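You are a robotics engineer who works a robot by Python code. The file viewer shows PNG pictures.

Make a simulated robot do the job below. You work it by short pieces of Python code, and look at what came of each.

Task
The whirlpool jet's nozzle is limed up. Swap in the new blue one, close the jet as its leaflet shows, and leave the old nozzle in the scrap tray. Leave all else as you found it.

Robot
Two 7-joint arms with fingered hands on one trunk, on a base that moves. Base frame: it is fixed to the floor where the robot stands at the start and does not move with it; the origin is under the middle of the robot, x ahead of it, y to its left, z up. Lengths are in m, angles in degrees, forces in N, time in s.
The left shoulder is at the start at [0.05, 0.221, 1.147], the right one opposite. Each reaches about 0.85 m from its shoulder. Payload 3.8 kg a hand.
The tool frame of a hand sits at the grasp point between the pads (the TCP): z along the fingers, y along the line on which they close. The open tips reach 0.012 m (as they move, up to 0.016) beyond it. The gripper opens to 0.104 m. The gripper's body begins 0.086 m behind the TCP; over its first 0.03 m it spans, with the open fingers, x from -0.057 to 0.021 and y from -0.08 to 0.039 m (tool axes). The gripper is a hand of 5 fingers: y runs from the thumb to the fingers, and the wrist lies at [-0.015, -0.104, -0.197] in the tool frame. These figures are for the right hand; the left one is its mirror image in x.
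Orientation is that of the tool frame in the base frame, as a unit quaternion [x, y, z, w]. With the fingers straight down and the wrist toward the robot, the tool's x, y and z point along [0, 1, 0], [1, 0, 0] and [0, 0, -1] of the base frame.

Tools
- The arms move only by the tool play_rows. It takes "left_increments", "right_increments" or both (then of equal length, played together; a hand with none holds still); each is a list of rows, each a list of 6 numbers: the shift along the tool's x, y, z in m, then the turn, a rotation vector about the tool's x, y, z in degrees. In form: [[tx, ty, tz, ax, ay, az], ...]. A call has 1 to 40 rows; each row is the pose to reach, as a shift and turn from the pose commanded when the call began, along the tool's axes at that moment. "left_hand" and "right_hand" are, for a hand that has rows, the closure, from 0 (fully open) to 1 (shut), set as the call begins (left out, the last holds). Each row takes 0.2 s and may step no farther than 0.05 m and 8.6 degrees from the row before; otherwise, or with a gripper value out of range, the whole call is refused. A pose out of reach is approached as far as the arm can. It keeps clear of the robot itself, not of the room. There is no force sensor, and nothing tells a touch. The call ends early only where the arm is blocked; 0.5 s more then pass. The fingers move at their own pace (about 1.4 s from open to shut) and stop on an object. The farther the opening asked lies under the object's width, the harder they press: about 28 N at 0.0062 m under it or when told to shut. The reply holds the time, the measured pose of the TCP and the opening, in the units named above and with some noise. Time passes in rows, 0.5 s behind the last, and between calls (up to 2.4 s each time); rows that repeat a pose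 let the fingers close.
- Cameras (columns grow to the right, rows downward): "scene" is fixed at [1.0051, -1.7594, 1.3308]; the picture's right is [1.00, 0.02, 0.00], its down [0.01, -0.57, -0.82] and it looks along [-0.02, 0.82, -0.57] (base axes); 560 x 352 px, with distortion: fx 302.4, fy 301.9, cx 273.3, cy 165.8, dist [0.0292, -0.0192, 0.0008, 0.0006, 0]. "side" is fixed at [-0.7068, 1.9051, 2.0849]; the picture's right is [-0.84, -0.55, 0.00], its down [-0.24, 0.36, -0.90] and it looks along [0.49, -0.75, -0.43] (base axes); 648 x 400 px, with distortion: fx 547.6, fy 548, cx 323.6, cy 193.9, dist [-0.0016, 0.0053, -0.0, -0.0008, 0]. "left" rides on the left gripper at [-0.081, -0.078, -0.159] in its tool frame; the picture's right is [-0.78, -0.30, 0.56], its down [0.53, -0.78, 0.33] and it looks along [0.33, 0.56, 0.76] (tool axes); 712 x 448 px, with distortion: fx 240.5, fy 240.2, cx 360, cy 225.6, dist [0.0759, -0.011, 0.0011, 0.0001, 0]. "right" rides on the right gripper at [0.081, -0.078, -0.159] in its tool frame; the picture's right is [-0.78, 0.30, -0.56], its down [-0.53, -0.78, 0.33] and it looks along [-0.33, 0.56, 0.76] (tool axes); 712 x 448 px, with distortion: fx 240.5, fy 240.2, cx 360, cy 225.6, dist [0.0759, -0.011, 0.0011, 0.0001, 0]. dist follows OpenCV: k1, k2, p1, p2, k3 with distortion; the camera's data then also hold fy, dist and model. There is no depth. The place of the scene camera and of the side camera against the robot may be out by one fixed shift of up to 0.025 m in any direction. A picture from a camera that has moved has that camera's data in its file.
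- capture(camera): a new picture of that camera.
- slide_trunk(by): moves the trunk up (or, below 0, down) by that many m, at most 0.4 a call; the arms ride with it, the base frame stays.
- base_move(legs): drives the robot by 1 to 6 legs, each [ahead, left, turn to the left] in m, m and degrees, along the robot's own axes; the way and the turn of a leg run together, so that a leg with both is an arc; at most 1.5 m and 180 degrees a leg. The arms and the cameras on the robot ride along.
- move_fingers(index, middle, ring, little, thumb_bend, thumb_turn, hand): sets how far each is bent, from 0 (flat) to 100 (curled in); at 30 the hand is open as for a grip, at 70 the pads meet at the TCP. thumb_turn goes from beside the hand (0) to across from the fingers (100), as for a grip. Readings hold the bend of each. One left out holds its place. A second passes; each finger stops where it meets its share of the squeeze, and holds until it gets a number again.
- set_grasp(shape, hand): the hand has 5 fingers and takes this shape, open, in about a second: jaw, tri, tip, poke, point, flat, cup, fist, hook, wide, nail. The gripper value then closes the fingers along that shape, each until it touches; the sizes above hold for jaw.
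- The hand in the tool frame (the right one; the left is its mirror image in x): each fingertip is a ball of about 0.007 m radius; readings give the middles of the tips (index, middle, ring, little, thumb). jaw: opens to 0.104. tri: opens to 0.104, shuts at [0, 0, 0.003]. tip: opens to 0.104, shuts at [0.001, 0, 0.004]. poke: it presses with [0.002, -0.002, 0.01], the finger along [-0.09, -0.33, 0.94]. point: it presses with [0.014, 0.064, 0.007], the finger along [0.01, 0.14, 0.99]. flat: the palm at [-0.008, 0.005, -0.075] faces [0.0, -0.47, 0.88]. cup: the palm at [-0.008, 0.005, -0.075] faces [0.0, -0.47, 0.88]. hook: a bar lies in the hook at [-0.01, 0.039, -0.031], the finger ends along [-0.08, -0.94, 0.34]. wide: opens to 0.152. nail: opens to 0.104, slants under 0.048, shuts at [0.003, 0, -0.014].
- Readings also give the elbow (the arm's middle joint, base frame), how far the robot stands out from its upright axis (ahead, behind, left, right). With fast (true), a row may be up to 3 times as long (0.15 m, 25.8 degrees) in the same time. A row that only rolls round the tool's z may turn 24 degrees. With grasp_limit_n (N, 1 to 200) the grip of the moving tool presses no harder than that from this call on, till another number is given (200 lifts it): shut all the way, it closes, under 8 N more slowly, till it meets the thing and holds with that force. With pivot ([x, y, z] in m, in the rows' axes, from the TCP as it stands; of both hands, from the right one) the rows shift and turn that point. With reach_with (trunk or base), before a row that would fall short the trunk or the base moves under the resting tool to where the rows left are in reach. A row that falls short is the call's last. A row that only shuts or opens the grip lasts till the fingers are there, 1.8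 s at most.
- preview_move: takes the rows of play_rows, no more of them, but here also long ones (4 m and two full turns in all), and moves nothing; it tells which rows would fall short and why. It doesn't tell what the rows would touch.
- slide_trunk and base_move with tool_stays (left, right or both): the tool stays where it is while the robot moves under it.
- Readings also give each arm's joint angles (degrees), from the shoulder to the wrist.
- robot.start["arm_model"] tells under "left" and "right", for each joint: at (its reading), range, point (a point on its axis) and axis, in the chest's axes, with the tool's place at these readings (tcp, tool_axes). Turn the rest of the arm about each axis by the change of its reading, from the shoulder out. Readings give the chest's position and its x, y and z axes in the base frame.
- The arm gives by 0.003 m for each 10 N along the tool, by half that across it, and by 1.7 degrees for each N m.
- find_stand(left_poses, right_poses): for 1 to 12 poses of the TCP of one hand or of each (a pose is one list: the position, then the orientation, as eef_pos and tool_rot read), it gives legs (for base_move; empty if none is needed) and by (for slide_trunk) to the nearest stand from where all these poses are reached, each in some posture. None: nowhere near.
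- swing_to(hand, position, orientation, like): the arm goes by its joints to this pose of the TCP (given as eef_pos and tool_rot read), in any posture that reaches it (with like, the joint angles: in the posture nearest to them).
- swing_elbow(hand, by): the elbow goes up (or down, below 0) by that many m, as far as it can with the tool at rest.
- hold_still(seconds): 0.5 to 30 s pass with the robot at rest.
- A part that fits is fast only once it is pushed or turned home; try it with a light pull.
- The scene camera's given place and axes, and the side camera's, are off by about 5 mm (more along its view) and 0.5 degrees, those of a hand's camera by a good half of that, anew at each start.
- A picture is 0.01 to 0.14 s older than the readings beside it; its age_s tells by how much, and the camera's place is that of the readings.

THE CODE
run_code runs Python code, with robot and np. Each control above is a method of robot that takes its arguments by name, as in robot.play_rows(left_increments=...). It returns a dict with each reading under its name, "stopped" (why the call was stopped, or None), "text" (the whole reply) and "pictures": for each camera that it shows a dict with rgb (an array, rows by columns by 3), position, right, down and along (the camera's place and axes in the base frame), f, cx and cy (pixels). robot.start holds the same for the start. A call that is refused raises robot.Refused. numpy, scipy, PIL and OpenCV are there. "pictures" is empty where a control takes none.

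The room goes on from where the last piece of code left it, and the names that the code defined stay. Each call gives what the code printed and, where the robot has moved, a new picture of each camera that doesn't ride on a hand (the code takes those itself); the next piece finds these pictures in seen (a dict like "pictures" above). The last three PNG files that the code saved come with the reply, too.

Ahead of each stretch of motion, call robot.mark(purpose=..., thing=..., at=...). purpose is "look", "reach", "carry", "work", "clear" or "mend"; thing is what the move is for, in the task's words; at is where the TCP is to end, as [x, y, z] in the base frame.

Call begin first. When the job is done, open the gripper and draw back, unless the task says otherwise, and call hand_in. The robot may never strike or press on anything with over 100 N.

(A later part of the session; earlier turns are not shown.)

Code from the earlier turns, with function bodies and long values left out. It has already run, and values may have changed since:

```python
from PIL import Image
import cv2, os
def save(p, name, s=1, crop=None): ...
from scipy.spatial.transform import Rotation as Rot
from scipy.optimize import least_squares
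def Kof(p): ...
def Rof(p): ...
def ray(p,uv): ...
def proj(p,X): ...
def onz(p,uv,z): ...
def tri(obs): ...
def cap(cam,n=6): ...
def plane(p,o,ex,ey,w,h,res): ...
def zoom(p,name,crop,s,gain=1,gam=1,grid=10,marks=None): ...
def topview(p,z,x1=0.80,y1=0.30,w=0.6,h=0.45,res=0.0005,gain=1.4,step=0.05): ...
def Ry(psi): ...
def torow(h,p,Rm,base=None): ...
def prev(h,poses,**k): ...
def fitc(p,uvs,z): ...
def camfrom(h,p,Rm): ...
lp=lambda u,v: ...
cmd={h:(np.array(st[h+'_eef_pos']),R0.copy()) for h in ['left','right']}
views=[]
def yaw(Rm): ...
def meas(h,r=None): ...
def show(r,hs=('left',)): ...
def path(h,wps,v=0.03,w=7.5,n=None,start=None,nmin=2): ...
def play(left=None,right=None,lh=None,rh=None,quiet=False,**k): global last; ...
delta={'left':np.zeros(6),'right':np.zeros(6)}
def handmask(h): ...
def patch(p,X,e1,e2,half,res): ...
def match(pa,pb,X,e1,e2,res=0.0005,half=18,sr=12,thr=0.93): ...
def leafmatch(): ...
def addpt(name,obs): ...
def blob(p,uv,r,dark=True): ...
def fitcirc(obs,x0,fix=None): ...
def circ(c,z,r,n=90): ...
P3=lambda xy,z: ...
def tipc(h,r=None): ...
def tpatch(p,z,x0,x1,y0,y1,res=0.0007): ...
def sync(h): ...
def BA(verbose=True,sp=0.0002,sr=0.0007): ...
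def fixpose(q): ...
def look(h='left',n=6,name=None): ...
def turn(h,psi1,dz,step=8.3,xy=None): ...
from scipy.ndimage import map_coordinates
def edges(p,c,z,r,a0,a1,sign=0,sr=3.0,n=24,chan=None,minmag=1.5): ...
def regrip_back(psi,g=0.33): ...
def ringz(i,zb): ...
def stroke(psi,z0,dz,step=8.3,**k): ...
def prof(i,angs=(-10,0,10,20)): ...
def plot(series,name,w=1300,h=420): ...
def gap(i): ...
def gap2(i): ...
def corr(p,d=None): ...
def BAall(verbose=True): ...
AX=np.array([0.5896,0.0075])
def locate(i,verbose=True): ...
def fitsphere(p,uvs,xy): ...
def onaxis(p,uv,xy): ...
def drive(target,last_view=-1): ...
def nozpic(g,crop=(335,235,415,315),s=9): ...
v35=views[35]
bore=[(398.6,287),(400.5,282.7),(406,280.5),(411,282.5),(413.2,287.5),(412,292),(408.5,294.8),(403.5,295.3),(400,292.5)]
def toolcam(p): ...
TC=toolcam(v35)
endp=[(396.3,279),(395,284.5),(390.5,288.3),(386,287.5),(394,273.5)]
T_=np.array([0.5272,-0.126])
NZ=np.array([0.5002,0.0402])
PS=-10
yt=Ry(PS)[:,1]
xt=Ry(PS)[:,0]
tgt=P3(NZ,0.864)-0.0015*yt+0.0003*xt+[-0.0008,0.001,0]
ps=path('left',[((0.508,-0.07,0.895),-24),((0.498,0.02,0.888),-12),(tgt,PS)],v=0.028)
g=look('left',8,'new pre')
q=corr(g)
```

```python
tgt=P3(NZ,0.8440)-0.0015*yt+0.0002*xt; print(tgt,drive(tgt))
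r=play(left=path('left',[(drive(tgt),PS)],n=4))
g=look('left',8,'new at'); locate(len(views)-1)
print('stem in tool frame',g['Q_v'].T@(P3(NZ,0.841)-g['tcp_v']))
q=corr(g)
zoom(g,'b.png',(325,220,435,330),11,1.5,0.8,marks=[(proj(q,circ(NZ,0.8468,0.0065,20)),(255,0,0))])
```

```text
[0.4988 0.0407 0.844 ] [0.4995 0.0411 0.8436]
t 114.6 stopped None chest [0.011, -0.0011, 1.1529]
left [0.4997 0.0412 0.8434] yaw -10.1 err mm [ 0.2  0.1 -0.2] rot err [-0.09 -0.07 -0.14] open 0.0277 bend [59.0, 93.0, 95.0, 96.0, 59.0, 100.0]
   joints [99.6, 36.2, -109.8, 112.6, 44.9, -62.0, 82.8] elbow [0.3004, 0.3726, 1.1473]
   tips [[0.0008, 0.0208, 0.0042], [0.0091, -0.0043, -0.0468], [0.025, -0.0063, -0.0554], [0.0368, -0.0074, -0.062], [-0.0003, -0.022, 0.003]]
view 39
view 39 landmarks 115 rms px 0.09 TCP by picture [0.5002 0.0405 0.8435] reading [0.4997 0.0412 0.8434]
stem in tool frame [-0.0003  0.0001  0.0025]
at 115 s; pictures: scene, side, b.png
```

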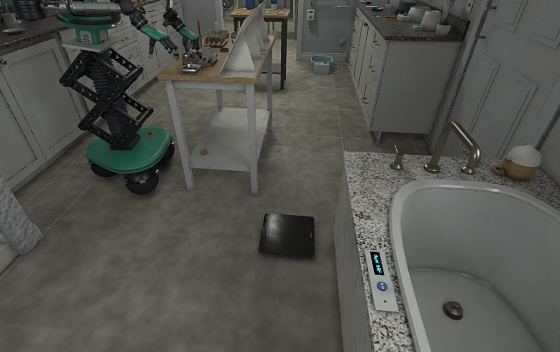

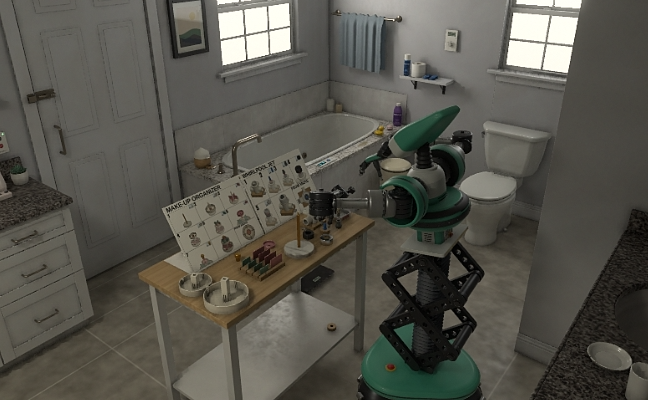

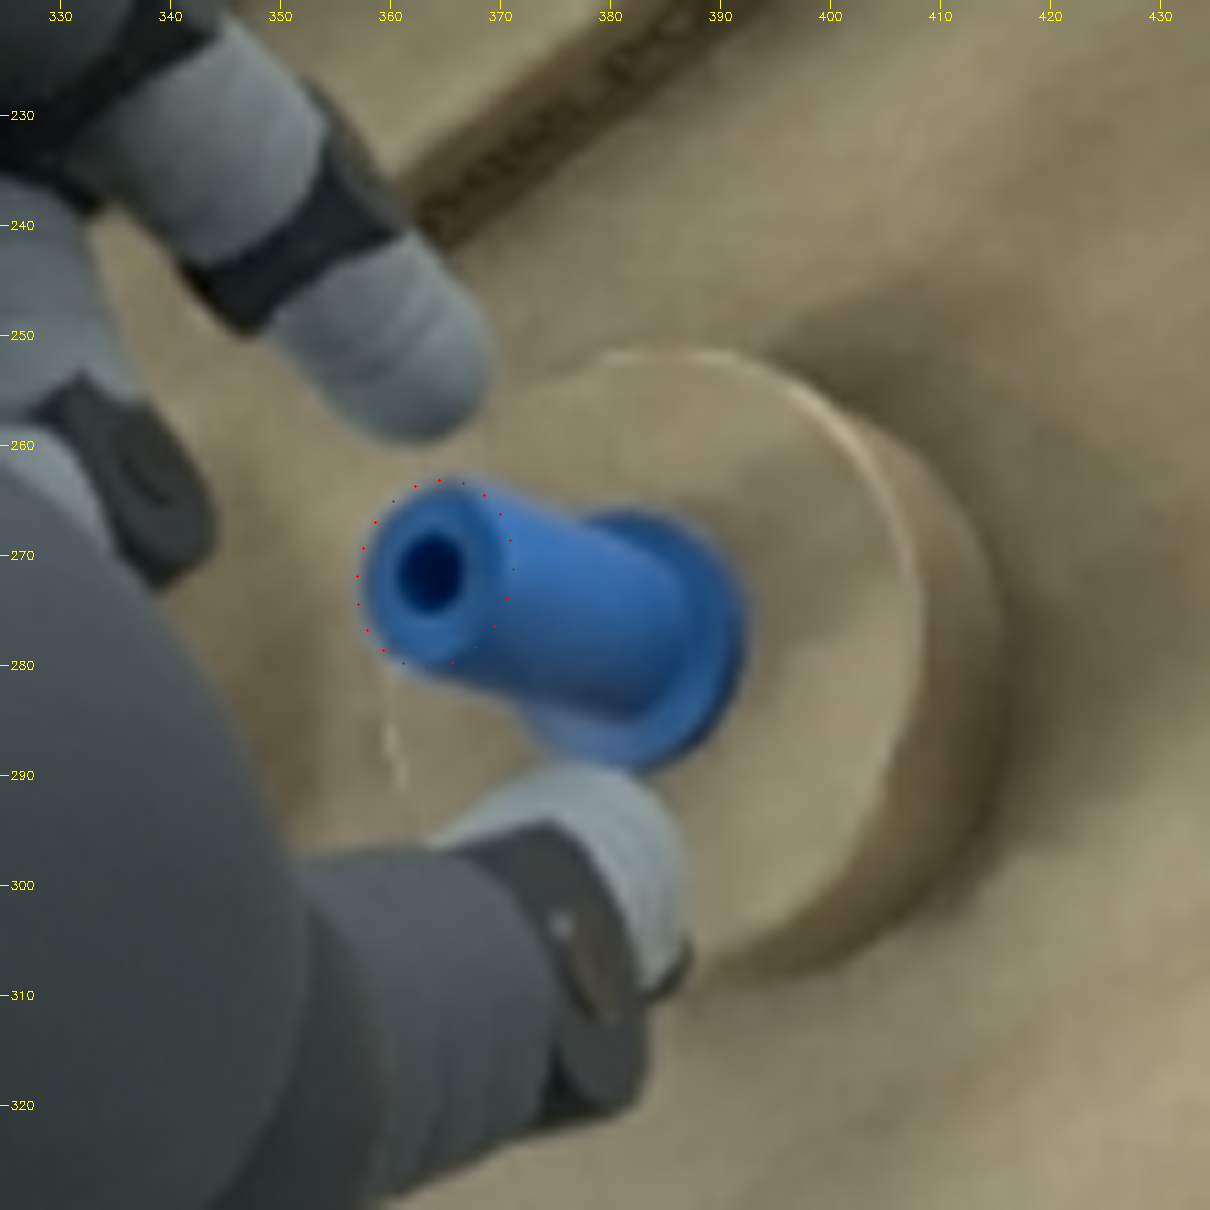

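```python
p0,Q0=cmd['left']; p1=p0-0.0012*yt
r=play(left=[(p1,Q0)]*6,lh=1.0,grasp_limit_n=200)
ga=look('left',8,'new grip'); locate(len(views)-1)
robot.mark(purpose='carry',thing="the new blue nozzle, into the jet",at=[0.588,0.008,0.905])
r=play(left=[(p1+[0,0,d],Q0) for d in (0.003,0.008,0.015,0.024,0.034)])
gb=look('left',8,'new lifted'); locate(len(views)-1)
Image.fromarray(np.concatenate([zoom(x,None,(340,240,420,320),9,1.5,0.8) for x in (ga,gb)],1)).save('b.png')
```

```text
t 116.3 stopped None chest [0.0109, -0.0011, 1.1529]
left [0.4996 0.0408 0.8435] yaw -10.1 err mm [ 1.3 -0.5 -0.1] rot err [-0.09 -0.07 -0.14] open 0.0054 bend [67.0, 97.0, 99.0, 100.0, 66.0, 100.0]
   joints [99.5, 36.2, -109.8, 112.7, 44.7, -62.1, 83.0] elbow [0.3004, 0.3726, 1.1473]
   tips [[-0.0009, 0.0103, 0.0038], [0.0088, -0.0029, -0.0536], [0.0247, -0.0074, -0.061], [0.0363, -0.0081, -0.0658], [0.0006, -0.0126, 0.002]]
view 40
view 40 landmarks 114 rms px 0.09 TCP by picture [0.4995 0.0404 0.843 ] reading [0.4996 0.0408 0.8435]
t 117.8 stopped None chest [0.0114, 0.0002, 1.1525]
left [0.5002 0.0413 0.8778] yaw -10.2 err mm [1.9 0.  0.2] rot err [-0.09 -0.07 -0.23] open 0.0054 bend [67.0, 100.0, 100.0, 100.0, 66.0, 100.0]
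   joints [103.9, 37.4, -108.2, 115.0, 50.0, -64.1, 80.9] elbow [0.2959, 0.3763, 1.1618]
   tips [[-0.0018, 0.0101, 0.0039], [0.0092, -0.002, -0.058], [0.0241, -0.0051, -0.0662], [0.0365, -0.005, -0.0714], [-0.0004, -0.0123, 0.0026]]
view 41
view 41 landmarks 134 rms px 0.08 TCP by picture [0.4989 0.0405 0.8777] reading [0.5002 0.0413 0.8778]
at 118 s; pictures: scene, side, b.png
```

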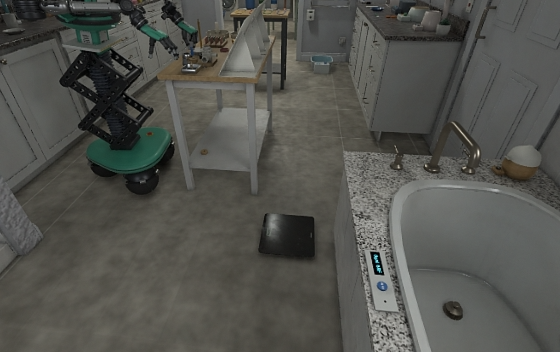

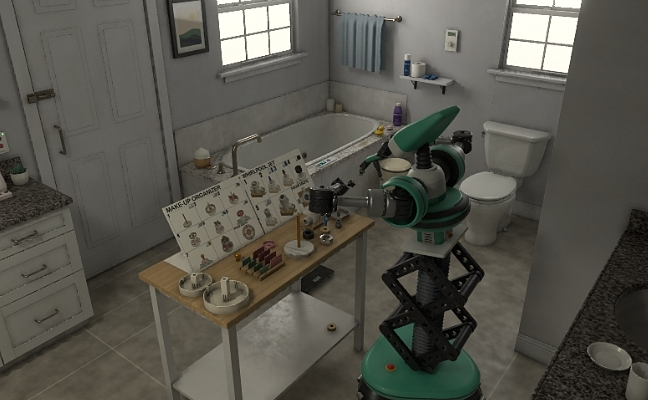

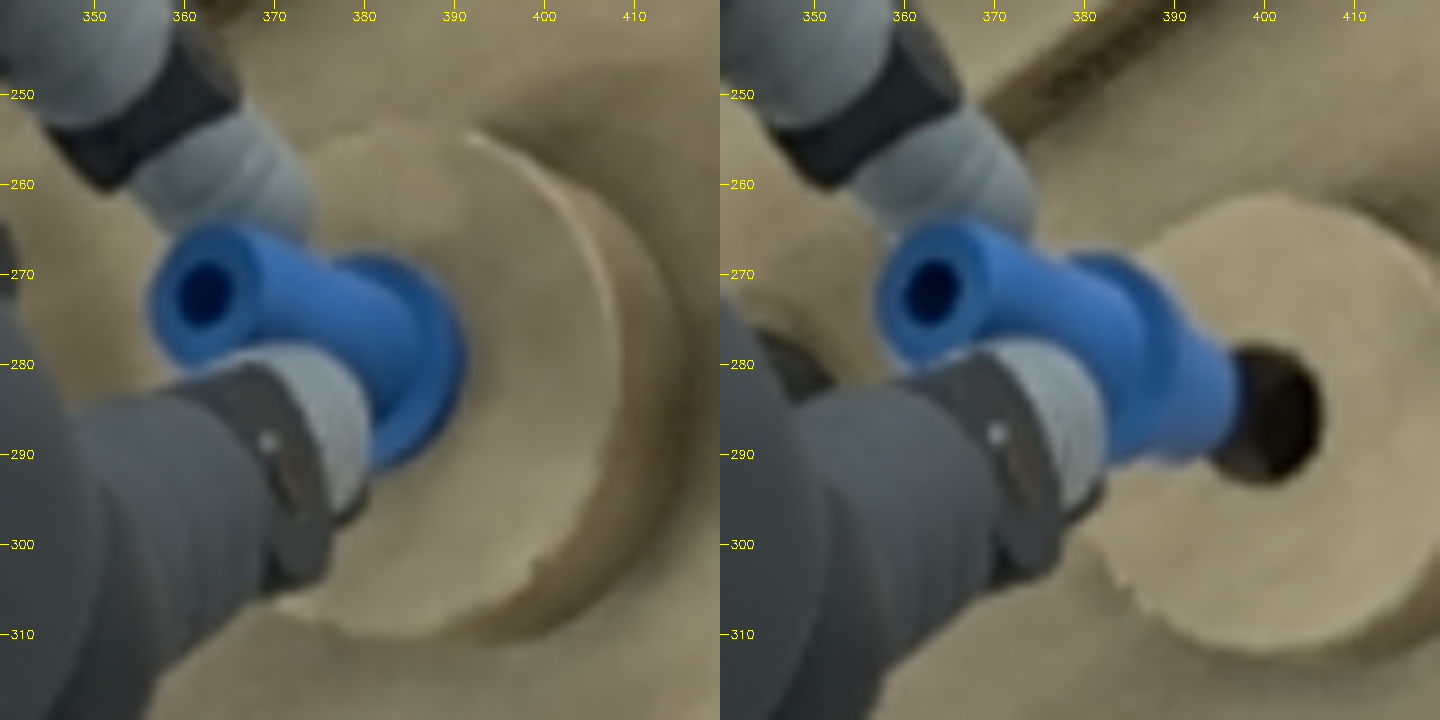

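```python
from scipy.optimize import minimize
def nozmodel(top,ax,L=0.0442,rs=0.0068,rc=0.0101,rb=0.0068):
    ax=ax/np.linalg.norm(ax); e1=np.cross(ax,[0.3,1,0]); e1/=np.linalg.norm(e1); e2=np.cross(ax,e1); a=np.linspace(0,2*np.pi,48,endpoint=False)
    C=lambda d,r: top+ax*d+r*(np.cos(a)[:,None]*e1+np.sin(a)[:,None]*e2)
    return [np.r_[C(0,rs-0.0006),C(0.0006,rs),C(0.0262,rs)],np.r_[C(0.0262,rc),C(0.0292,rc)],np.r_[C(0.0292,rb),C(L-0.001,rb),C(L,rb-0.001)]],C(0,0.0028)
def blue(p): 
    f=p['f32']; return (f[...,2]-f[...,0])/(f.sum(2)/3+10)
def silpts(p,crop,excl,thr=0.55):
    b=cv2.resize(blue(p)[crop[1]:crop[3],crop[0]:crop[2]].astype(np.float32),None,fx=6,fy=6,interpolation=cv2.INTER_CUBIC)
    cs,_=cv2.findContours((b>thr).astype(np.uint8),cv2.RETR_EXTERNAL,cv2.CHAIN_APPROX_NONE); c=max(cs,key=len)[::4,0].astype(float)
    c=(c+0.5)/6-0.5+np.array(crop[:2])
    if excl is not None: c=np.array([u for u in c if cv2.pointPolygonTest(np.array(excl,np.float32),(float(u[0]),float(u[1])),False)<0])
    return c
def sdist(cam,parts,pts):
    H=[cv2.convexHull(proj(cam,P).astype(np.float32)) for P in parts]
    return np.array([max(cv2.pointPolygonTest(h,(float(u[0]),float(u[1])),True) for h in H) for u in pts])
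def darkc(p,uv,r=5):
    u0,v0=int(round(uv[0])),int(round(uv[1])); g=p['f32'][v0-r:v0+r+1,u0-r:u0+r+1,2]
    w=np.clip(np.percentile(g,60)*0.85-g,0,None); yy,xx=np.mgrid[-r:r+1,-r:r+1]; w=w*((xx**2+yy**2)<=r*r+1)
    return np.array([u0+(w*xx).sum()/w.sum(),v0+(w*yy).sum()/w.sum()])
THUMB=[(356,279),(364,278),(368,275.5),(378,275.5),(384,282),(385,300),(356,300)]
def fitnoz(p,ztop,hole,L=None,cam=None,crop=(345,250,410,305),excl=THUMB):
    cam=cam or TC; pts=silpts(p,crop,excl); h=darkc(p,hole)
    def f(x):
        top=np.array([x[0]*1e-3,x[1]*1e-3,ztop]); ax=np.array([x[2]*0.02,x[3]*0.02,1.]); parts,_=nozmodel(top,ax,L=L or x[4]*1e-3)
        return np.r_[sdist(cam,parts,pts)-x[5],3*(proj(cam,top)[0]-h)]
    s=least_squares(f,[0,0,0,0,44.2,0],diff_step=None,x_scale=1,loss='soft_l1',f_scale=0.4,jac=lambda x: np.array([(f(x+0.03*e)-f(x-0.03*e))/0.06 for e in np.eye(6)]).T)
    x=s.x; top=np.array([x[0]*1e-3,x[1]*1e-3,ztop]); ax=np.array([x[2]*0.02,x[3]*0.02,1.]); ax/=np.linalg.norm(ax); LL=L or x[4]*1e-3
    print('top',(top*1000).round(1),'tilt deg',np.degrees(ax[:2]).round(1),'L',round(LL*1000,1),'foot',((top+ax*LL)*1000).round(1),'bias',x[5].round(2),'rms',np.std(s.fun).round(2))
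    return top,ax,LL,pts
v41=views[41]
# check of the model on the standing nozzle
fitnoz(views[39],views[39]['tcp_v'][2]-0.8468,(363.8,271.5),L=0.031,excl=[(370,287),(390,287),(390,300),(370,300)])
for zt in (-0.0045,-0.0038,-0.003): top,ax,LL,pts=fitnoz(v41,zt,(363,271.8))
top,ax,LL,pts=fitnoz(v41,-0.0038,(363,271.8))
parts,h=nozmodel(top,ax,LL)
zoom(v41,'b.png',(345,250,415,305),16,1.5,0.8,marks=[(proj(TC,np.concatenate(parts)),(255,255,0)),(pts,(255,0,0))])
```

```text
top [-0.2  0.  -3.3] tilt deg [-0.4  0.8] L 31.0 foot [-0.5  0.5 27.7] bias 1.05 rms 0.6
top [-0.5  0.2 -4.5] tilt deg [ 1.1 -2.7] L 48.7 foot [ 0.4 -2.2 44.2] bias 1.19 rms 0.55
top [-0.1  0.5 -3.8] tilt deg [ 0.9 -2.8] L 48.7 foot [ 0.7 -1.9 44.8] bias 1.14 rms 0.55
top [ 0.3  0.9 -3. ] tilt deg [ 0.8 -3. ] L 48.7 foot [ 1.  -1.6 45.6] bias 1.1 rms 0.55
top [-0.1  0.5 -3.8] tilt deg [ 0.9 -2.8] L 48.7 foot [ 0.7 -1.9 44.8] bias 1.14 rms 0.55
at 118 s; pictures: b.png
```

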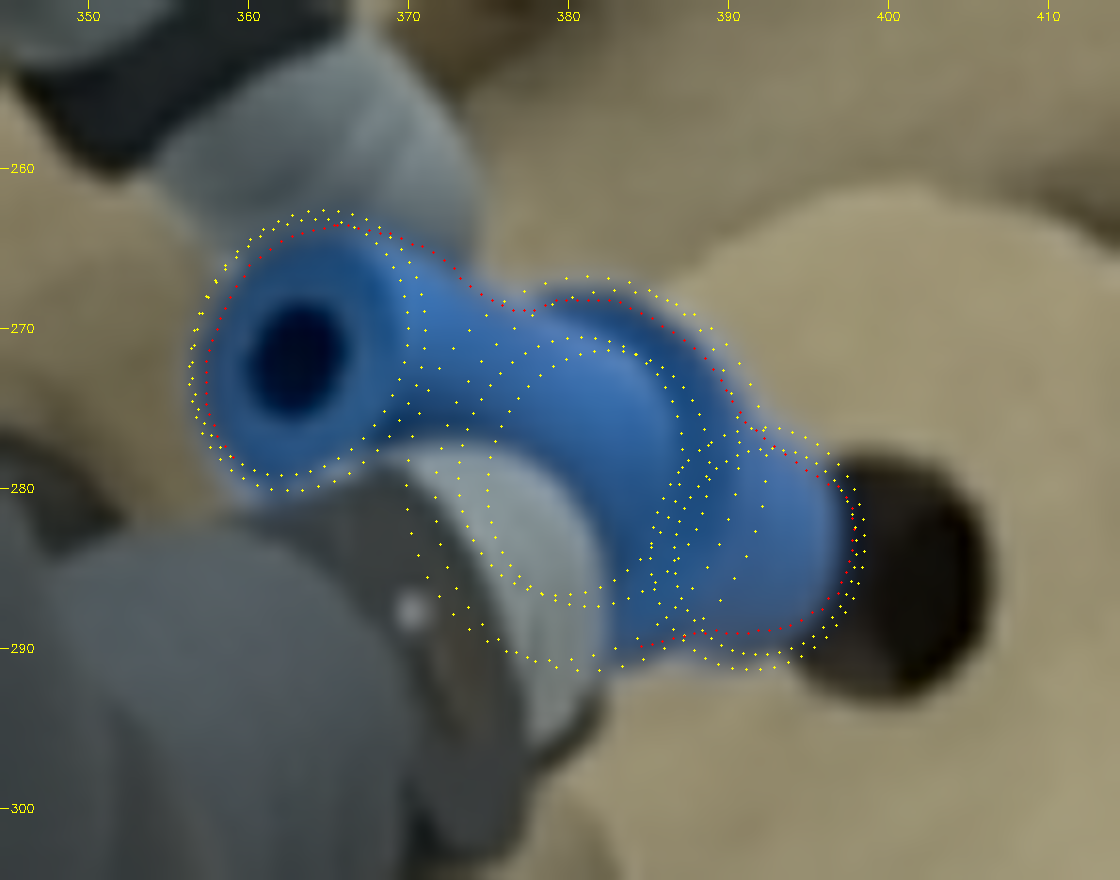

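```python
def align(ax,psi):
    v=np.cross(ax,[0,0,1.]); return Ry(psi)@Rot.from_rotvec(v/np.linalg.norm(v)*np.arcsin(np.linalg.norm(v))).as_matrix()
ax=np.array([0.013,-0.043,1]); ax/=np.linalg.norm(ax); top=np.array([-0.0001,0.0005,-0.0038]); LL=0.0455
Qn=align(ax,PS); print(Qn@ax)
foot=top+ax*LL
tgt=P3(AX,0.888)-Qn@foot+[-0.0008,0.0008,0]; print(tgt)
ps=path('left',[((0.512,0.036,0.925),PS),((0.555,0.020,0.952),Qn),(P3(tgt[:2],0.948),Qn),(tgt,Qn)],v=0.024)
for p,Q in ps: print((p+Q@foot).round(4),round(np.linalg.norm((p+Q@foot)[:2]-AX),4))
print(prev('left',ps))
```

```text
[-0.  0. -1.]
[0.5885 0.0084 0.9297]
[0.4982 0.0415 0.8495] 0.0975
[0.5024 0.0399 0.8659] 0.093
[0.5096 0.0371 0.8816] 0.0853
[0.5225 0.0322 0.8958] 0.0715
[0.5422 0.0247 0.9076] 0.0504
[0.5625 0.0173 0.9102] 0.0288
[0.5843 0.0098 0.9082] 0.0057
[0.5888 0.0083 0.9025] 0.0011
[0.5888 0.0083 0.888 ] 0.0011
every row is in reach
left fingertips at the last pose, as now bent (base frame): [[0.599, 0.004, 0.926], [0.587, 0.018, 0.988], [0.586, 0.034, 0.995], [0.588, 0.046, 1.0], [0.578, 0.01, 0.927]]
at 118 s; pictures: scene, side
```

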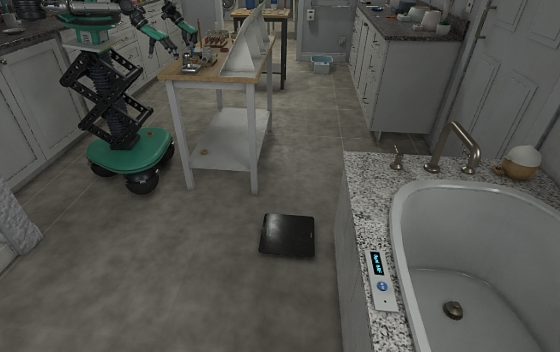

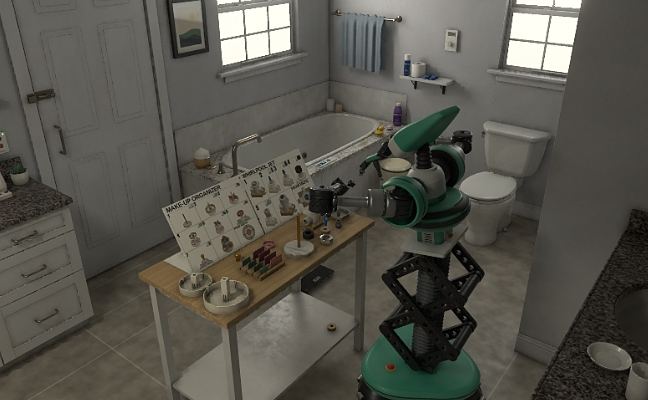

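```python
ps=ps[:-1]+[(tgt+[0,0,0.007],Qn),(tgt+[0,0,0.002],Qn),(tgt,Qn)]
r=play(left=ps)
g=look('left',8,'new over'); locate(len(views)-1)
def silpts(p,crop,excl,thr=0.38):
    b=cv2.resize(blue(p)[crop[1]:crop[3],crop[0]:crop[2]].astype(np.float32),None,fx=6,fy=6,interpolation=cv2.INTER_CUBIC)
    cs,_=cv2.findContours((b>thr).astype(np.uint8),cv2.RETR_EXTERNAL,cv2.CHAIN_APPROX_NONE); c=max(cs,key=len)[::4,0].astype(float)
    c=(c+0.5)/6-0.5+np.array(crop[:2])
    if excl is not None: c=np.array([u for u in c if cv2.pointPolygonTest(np.array(excl,np.float32),(float(u[0]),float(u[1])),False)<0])
    return c
top,ax,LL,pts=fitnoz(g,-0.0038,(363,271.8))
W=lambda g,x: g['tcp_v']+g['Q_v']@x
print('top',W(g,top),'foot',W(g,top+ax*LL),'axis',AX)
parts,h=nozmodel(top,ax,LL); q=corr(g)
zoom(g,'b.png',(345,245,425,310),15,1.5,0.8,marks=[(proj(TC,np.concatenate(parts)),(255,255,0)),(pts,(255,0,0)),(proj(q,circ(AX,0.894,0.0175,50)),(0,255,0)),(proj(q,circ(AX,0.8805,0.0077,30)),(0,255,255))])
```

```text
t 120.3 stopped None chest [0.012, -0.0001, 1.1512]
left [0.5892 0.0072 0.9304] yaw -10.2 err mm [ 0.7 -1.2  0.7] rot err [ 0.09  0.19 -0.23] open 0.0056 bend [67.0, 100.0, 100.0, 100.0, 66.0, 99.0]
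   joints [107.1, 26.8, -104.1, 94.3, 60.5, -60.0, 69.3] elbow [0.3213, 0.3283, 1.1787]
   tips [[-0.001, 0.009, 0.0034], [0.0092, -0.002, -0.058], [0.0241, -0.0051, -0.0662], [0.0365, -0.005, -0.0714], [-0.0051, -0.0119, 0.0021]]
view 42
view 42 landmarks 142 rms px 0.06 TCP by picture [0.5899 0.0076 0.9308] reading [0.5892 0.0072 0.9304]
top [-2.4  0.6 -3.8] tilt deg [-0.5 -2.3] L 51.1 foot [-2.9 -1.5 47.3] bias 1.04 rms 2.88
top [0.5899 0.0052 0.9346] foot [0.5897 0.0042 0.8835] axis [0.5896 0.0075]
at 120 s; pictures: scene, side, b.png
```

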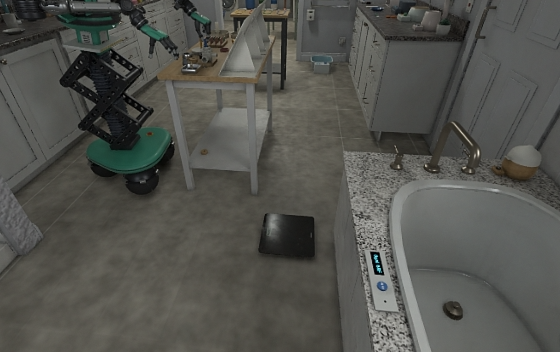

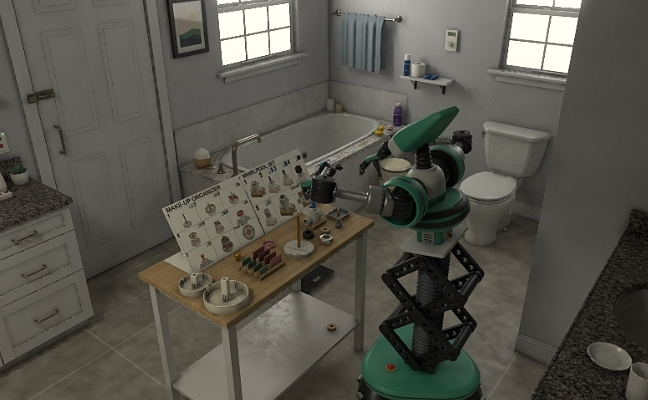

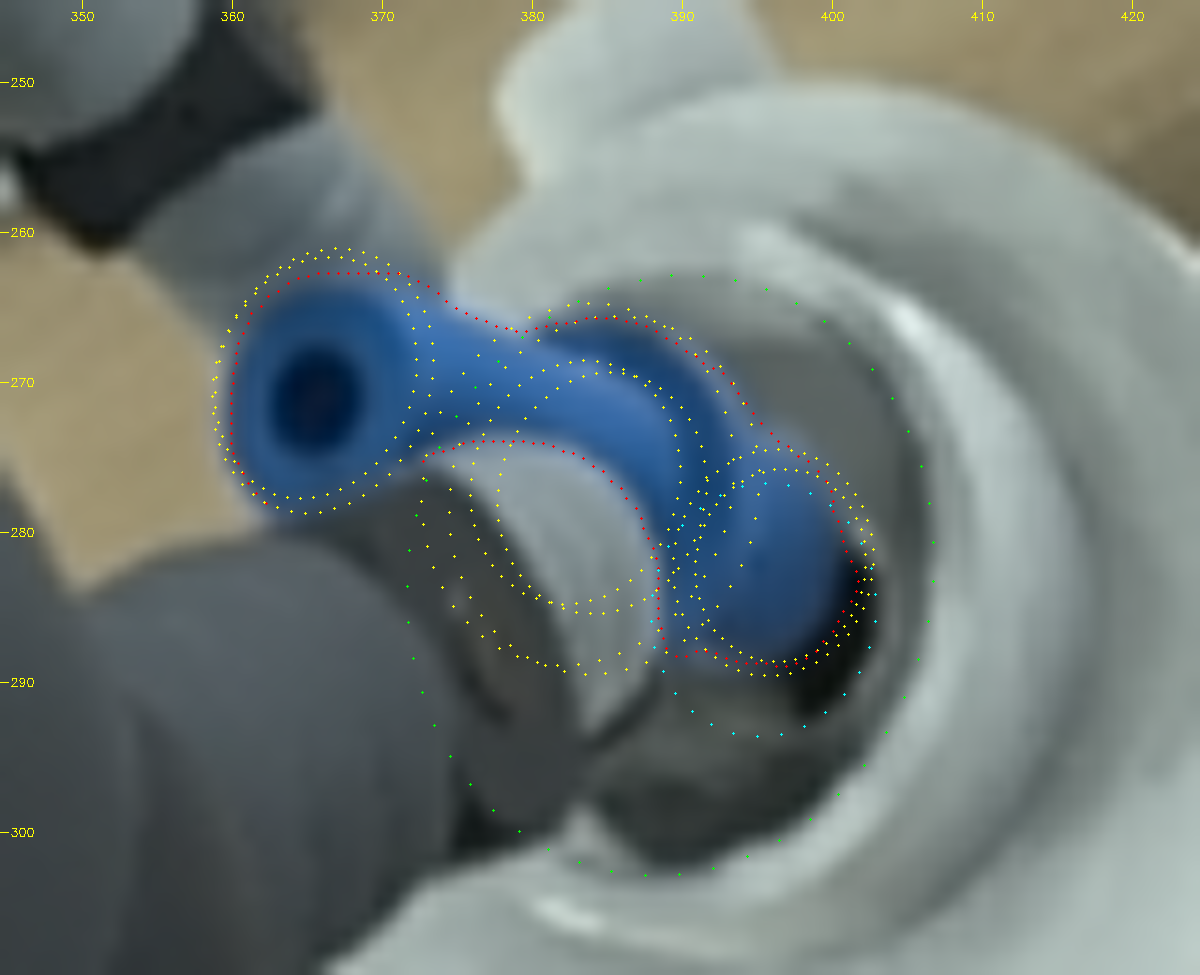

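```python
g0=views[-1]
g=look('left',8,'new over 2'); locate(len(views)-1)
print(darkc(g0,(365.6,271)),darkc(g,(365.6,271)))
Image.fromarray(np.concatenate([zoom(x,None,(345,245,415,310),10,1.5,0.8) for x in (g0,g)],1)).save('b.png')
```

```text
view 43
view 43 landmarks 142 rms px 0.06 TCP by picture [0.5899 0.0076 0.9308] reading [0.5892 0.0072 0.9304]
[365.5789 271.1158] [365.5713 271.1096]
at 120 s; pictures: b.png
```

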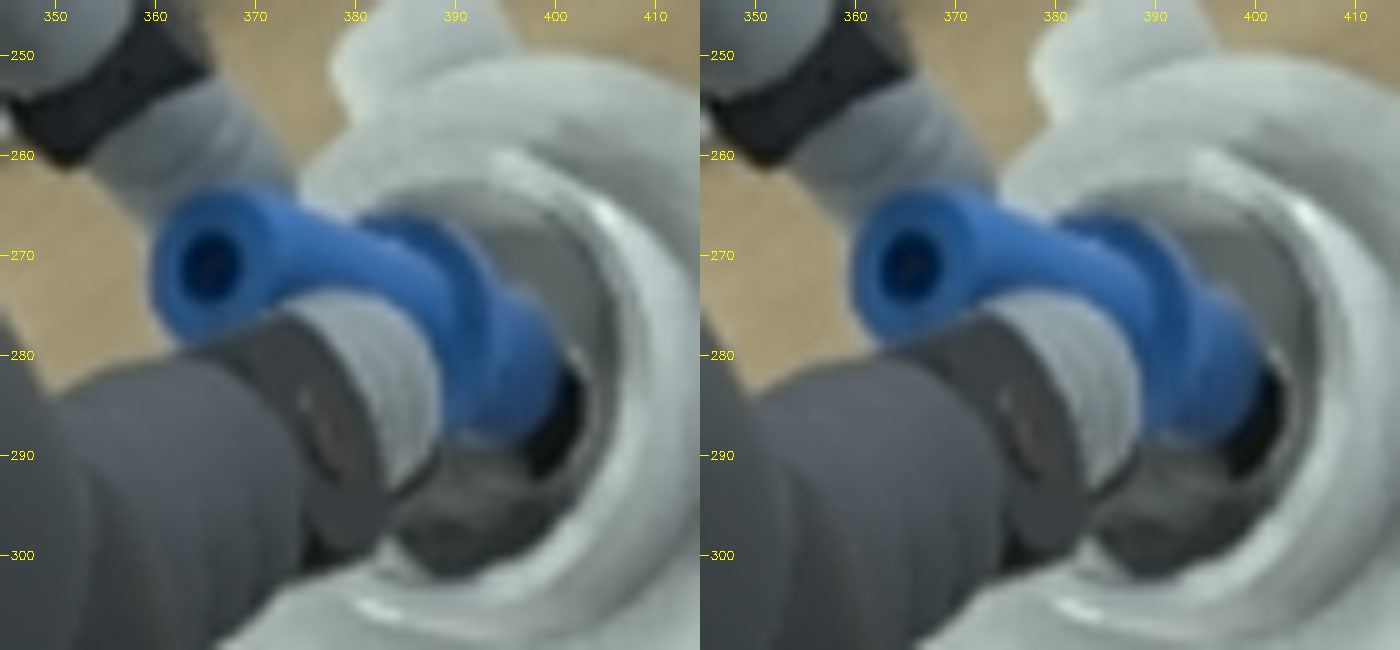

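```python
def edgefit(p,ztop,x0,hole,excl,L=0.0455,cam=None,it=3):
    cam=cam or TC; h=darkc(p,hole); x=np.array(x0,float); f32=p['f32']
    def model(x):
        top=np.array([x[0]*1e-3,x[1]*1e-3,ztop]); ax=np.array([x[2]*0.02,x[3]*0.02,1.]); ax/=np.linalg.norm(ax); return top,ax
    for k in range(it):
        top,ax=model(x); parts,_=nozmodel(top,ax,L,rs=0.0066,rc=0.0097,rb=0.0066); H=[cv2.convexHull(proj(cam,P).astype(np.float32))[:,0] for P in parts]; pts=[]
        for j,hh in enumerate(H):
            c=hh.mean(0)
            for a,b in zip(hh,np.roll(hh,-1,0)):
                ln=np.linalg.norm(b-a); n=np.array([(b-a)[1],-(b-a)[0]])/ln
                if n@(a-c)<0: n=-n
                for s_ in np.arange(0.5,max(1,int(ln)),1)/max(1,int(ln)):
                    u=a+(b-a)*s_; U=(float(u[0]),float(u[1]))
                    if cv2.pointPolygonTest(np.array(excl,np.float32),U,False)>=0: continue
                    if any(cv2.pointPolygonTest(o,U,True)>-1.2 for m,o in enumerate(H) if m!=j): continue
                    s=np.arange(-2.5,2.51,0.1); P=u+s[:,None]*n
                    pr=map_coordinates(f32.mean(2),[P[:,1],P[:,0]],order=3,mode='nearest'); d=abs(np.gradient(pr,0.1)); kk=d.argmax()
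                    if 3<kk<47 and d[kk]>5: pts.append(P[kk])
        pts=np.array(pts)
        def f(x):
            top,ax=model(x); parts,_=nozmodel(top,ax,x[5]*1e-3,rs=0.0066,rc=0.0097,rb=0.0066)
            return np.r_[sdist(cam,parts,pts)-x[4],3*(proj(cam,top)[0]-h),(x[5]-L*1000)*0.7]
        s=least_squares(f,np.r_[x[:4],0,L*1000],loss='soft_l1',f_scale=0.3,jac=lambda x: np.array([(f(x+0.03*e)-f(x-0.03*e))/0.06 for e in np.eye(6)]).T); x=s.x
    top,ax=model(x); LL=x[5]*1e-3
    print('top',(top*1000).round(1),'tilt',np.degrees(ax[:2]).round(1),'L',round(LL*1000,1),'foot',((top+ax*LL)*1000).round(1),'bias',x[4].round(2),'rms',np.std(s.fun).round(2),len(pts))
    return top,ax,LL,pts
TH2=[(358,278.5),(368,276.5),(373,273),(383,272.5),(390,279),(391,300),(358,300)]
edgefit(v41,-0.0038,[0,0.5,0.7,-2],(363,271.8),THUMB)
top,ax,LL,pts=edgefit(g,-0.0038,[-2.4,0.6,0,-2],(365.6,271),TH2)
print('top',W(g,top),'foot',W(g,top+ax*LL),'axis',AX)
parts,h=nozmodel(top,ax,LL,rs=0.0066,rc=0.0097,rb=0.0066); q=corr(g)
zoom(g,'b.png',(345,245,425,310),15,1.5,0.8,marks=[(proj(TC,np.concatenate(parts)),(255,255,0)),(pts,(255,0,0)),(proj(q,circ(AX,0.8805,0.0077,30)),(0,255,255))])
```

```text
top [ 0.1 -0.1 -3.8] tilt [ 1.1 -2.5] L 46.5 foot [ 1.  -2.1 42.6] bias 0.15 rms 0.56 63
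top [-2.  -0.6 -3.8] tilt [-2.  -2.1] L 46.1 foot [-3.7 -2.3 42.2] bias 0.28 rms 0.75 59
top [0.5888 0.0058 0.9346] foot [0.5885 0.0036 0.8885] axis [0.5896 0.0075]
at 120 s; pictures: b.png
```

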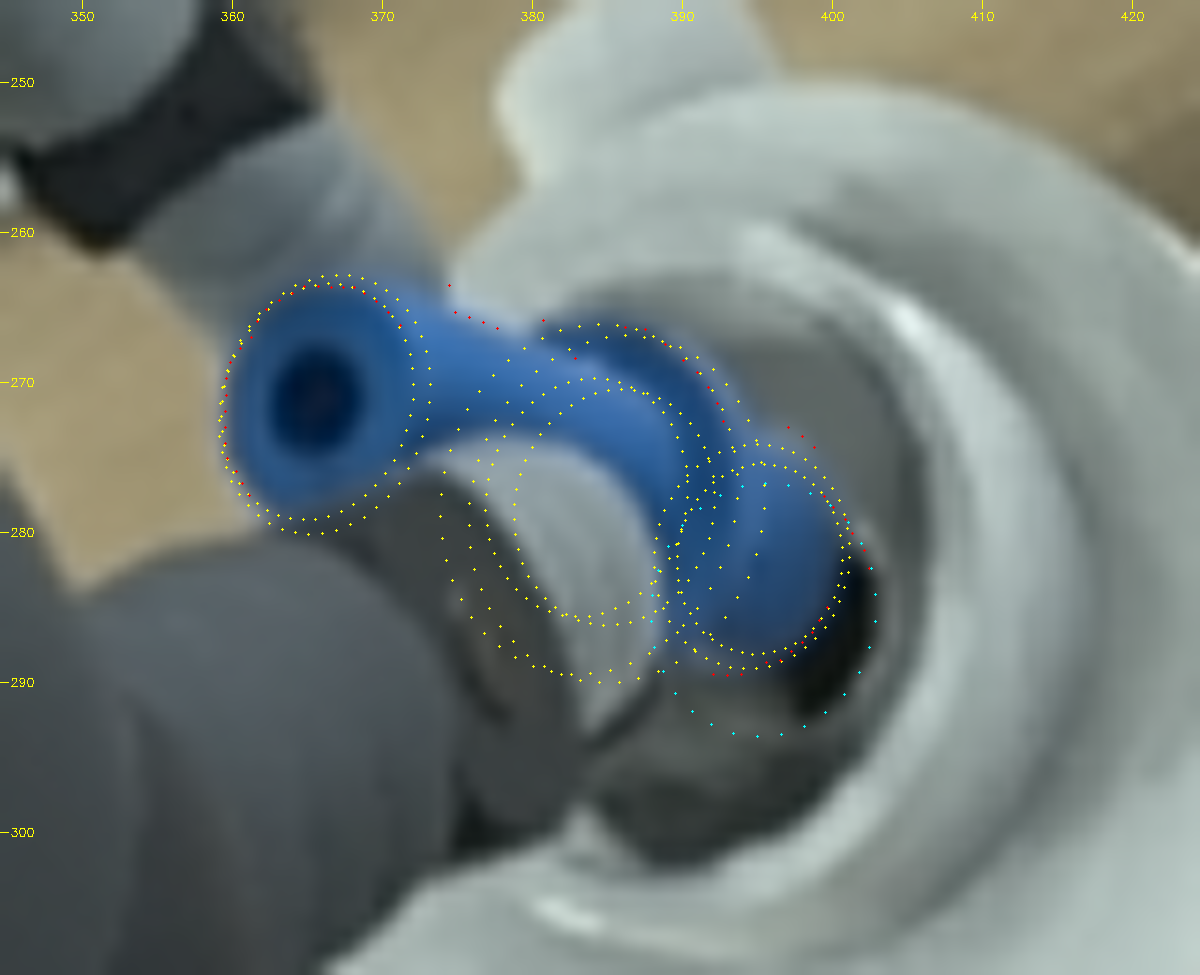

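```python
p0,Q0=cmd['left']; p1=p0+[0.0003,0.0037,0]
r=play(left=[(p1+[0,0,-d],Q0) for d in (0.001,0.002,0.005,0.009,0.013)])
g=look('left',8,'new in 1'); locate(len(views)-1)
q=corr(g)
zoom(g,'b.png',(345,245,425,310),15,1.5,0.8,marks=[(proj(q,circ(AX,0.894,0.0175,50)),(0,255,0)),(proj(q,circ(AX,0.8805,0.0077,30)),(0,255,255))])
```

```text
t 121.8 stopped None chest [0.0112, -0.0, 1.1516]
left [0.5901 0.0099 0.9209] yaw -10.2 err mm [ 1.3 -2.2  4.2] rot err [ 0.07  0.03 -0.23] open 0.0056 bend [67.0, 100.0, 100.0, 100.0, 66.0, 100.0]
   joints [105.8, 27.1, -104.5, 94.1, 59.0, -59.1, 69.7] elbow [0.3209, 0.3311, 1.1774]
   tips [[-0.0008, 0.0101, 0.0039], [0.0092, -0.002, -0.058], [0.0241, -0.0051, -0.0662], [0.0365, -0.005, -0.0714], [-0.0024, -0.012, 0.0017]]
view 44
view 44 landmarks 145 rms px 0.06 TCP by picture [0.5903 0.0103 0.92  ] reading [0.5901 0.0099 0.9209]
at 122 s; pictures: scene, side, b.png
```

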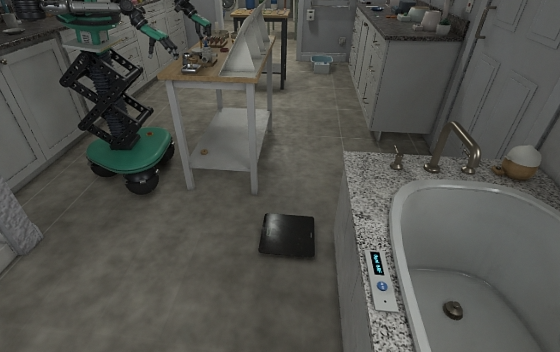

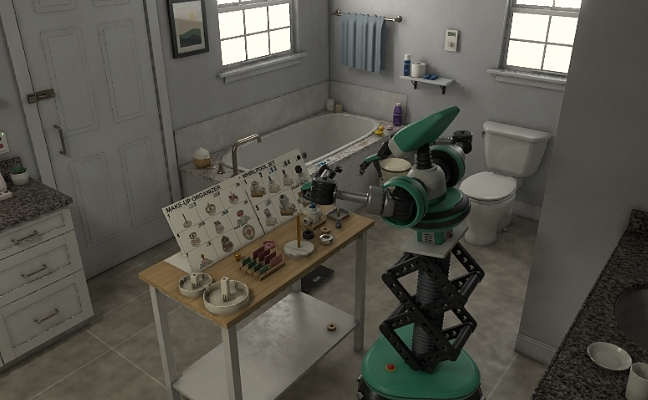

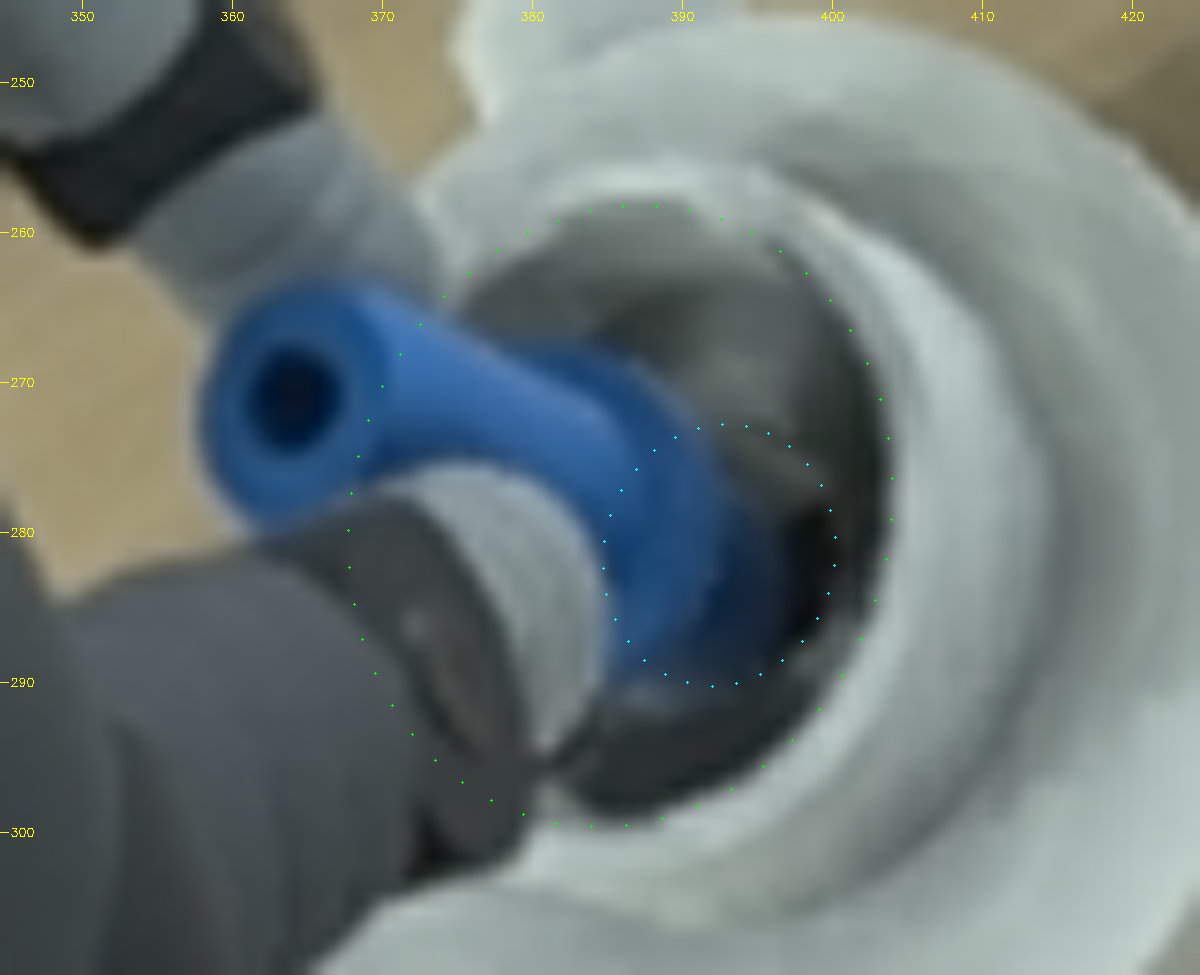

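```python
g=views[44]; q=corr(g)
TH3=[(358,280),(368,277.5),(371,274.5),(380,274.5),(386.5,281),(387,300),(358,300)]
top,ax,LL,pts=edgefit(g,-0.004,[-0.8,0.3,0.5,-2.5],(364,271),TH3)
print('top',W(g,top),'foot',W(g,top+ax*LL),'axis',AX)
t2,a2,L2,_=fitnoz(g,-0.004,(364,271),L=0.046,excl=TH3+[(358,300)]); print('foot',W(g,t2+a2*L2))
parts,h=nozmodel(top,ax,LL,rs=0.0066,rc=0.0097,rb=0.0066)
a=zoom(g,None,(370,258,410,300),18,2.2,0.55,marks=[(proj(TC,np.concatenate(parts)),(255,255,0)),(proj(q,circ(AX,0.8795,0.0077,30)),(0,255,255))])
b=zoom(g,None,(370,258,410,300),18,2.2,0.55)
Image.fromarray(np.concatenate([a,b],1)).save('b.png')
v38=views[38]
a=zoom(v38,None,(310,135,370,195),12,1.5,0.7,marks=[(proj(corr(v38),circ(AX,0.8795,0.0077,30)),(0,255,255))])
b=zoom(v35,None,(372,255,432,315),12,1.5,0.7,marks=[(proj(corr(v35),circ(AX,0.8795,0.0077,30)),(0,255,255))])
Image.fromarray(np.concatenate([a,b],1)).save('a.png')
```

```text
top [-0.9  0.1 -4. ] tilt [-1.6 -5.3] L 45.8 foot [-2.2 -4.2 41.6] bias -0.02 rms 0.84 57
top [0.59   0.0095 0.924 ] foot [0.5874 0.008  0.8783] axis [0.5896 0.0075]
top [-1.8 -0.1 -4. ] tilt deg [ 3.1 -2.1] L 46.0 foot [ 0.7 -1.8 41.9] bias 0.09 rms 0.45
foot [0.5902 0.0105 0.8781]
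at 122 s; pictures: b.png, a.png
```

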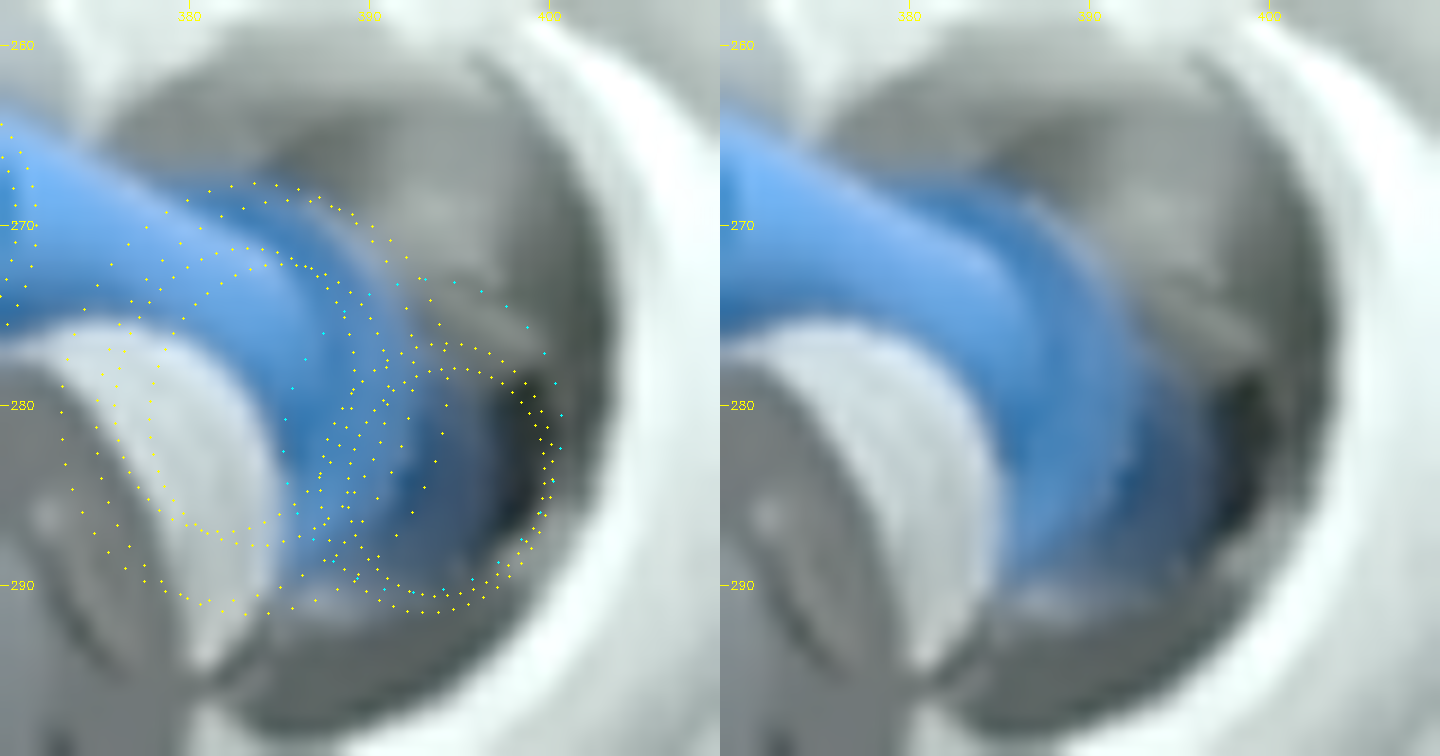

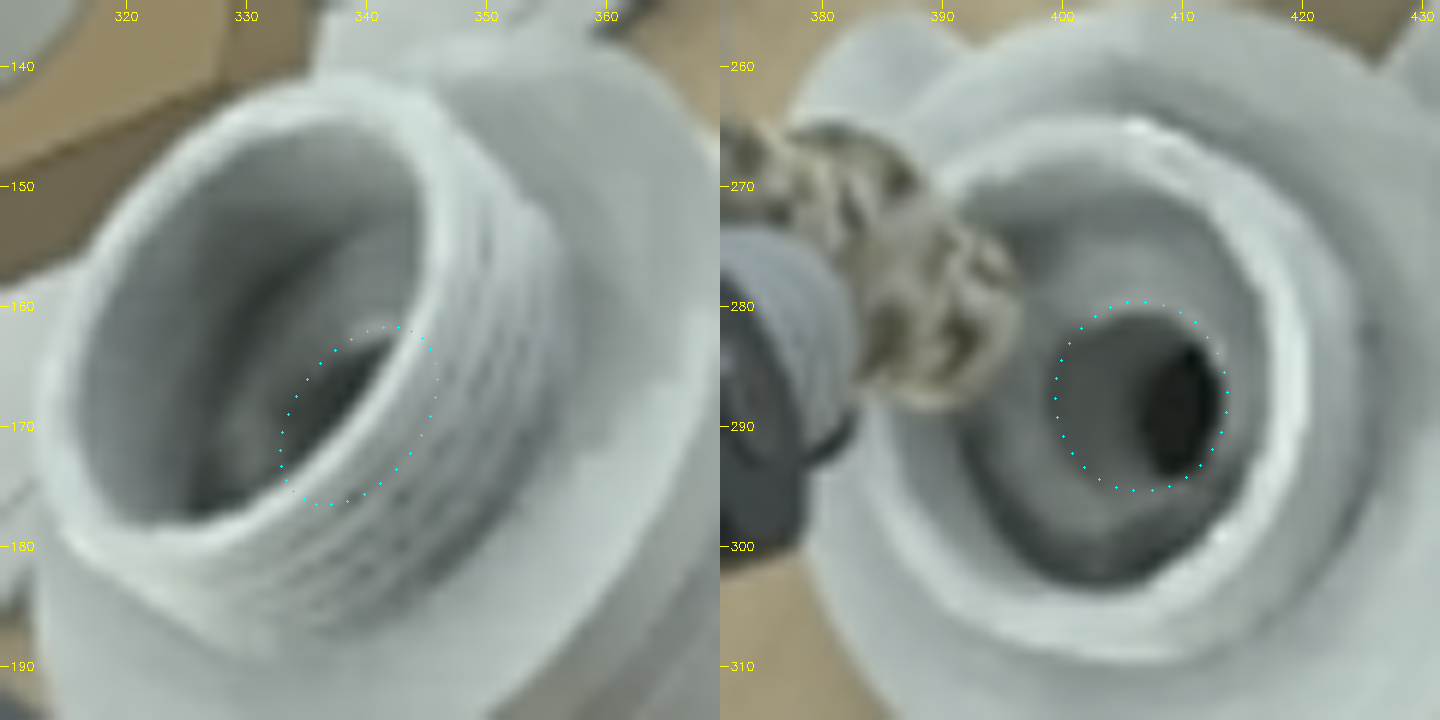

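```python
print(onz(q,(390.2,284.2),0.879),onz(q,(392.8,282.3),0.879))
p0,Q0=cmd['left']
robot.mark(purpose='mend',thing="the new nozzle, re-aimed at the bore",at=[0.589,0.008,0.905])
r=play(left=[(p0+[0,-0.001,0.004],Q0),(p0+[0,-0.0032,0.0058],Q0),(p0+[0,-0.0042,0.0058],Q0)],lh=1.0,grasp_limit_n=12)
g=look('left',10,'new re-aim'); locate(len(views)-1); q=corr(g)
a=zoom(g,None,(352,255,408,300),13,2.0,0.6,marks=[(proj(q,circ(AX,0.8795,0.0074,30)),(0,255,255))])
b=zoom(g,None,(352,255,408,300),13,2.0,0.6)
Image.fromarray(np.concatenate([a,b],1)).save('b.png')
```

```text
[0.5895 0.011  0.879 ] [0.5893 0.008  0.879 ]
t 122.8 stopped None chest [0.0116, -0.0004, 1.1513]
left [0.5895 0.0066 0.9226] yaw -10.1 err mm [ 0.7 -1.3  0.1] rot err [ 0.16  0.11 -0.14] open 0.0075 bend [68.0, 100.0, 100.0, 100.0, 65.0, 100.0]
   joints [105.9, 26.4, -104.1, 93.7, 59.4, -59.7, 69.5] elbow [0.3237, 0.3252, 1.1747]
   tips [[-0.0022, 0.009, 0.004], [0.008, -0.002, -0.0591], [0.0249, -0.0042, -0.0666], [0.0365, -0.005, -0.0714], [0.001, -0.0155, 0.0033]]
view 45
view 45 landmarks 144 rms px 0.06 TCP by picture [0.5907 0.0066 0.9223] reading [0.5895 0.0066 0.9226]
at 123 s; pictures: scene, side, b.png
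```

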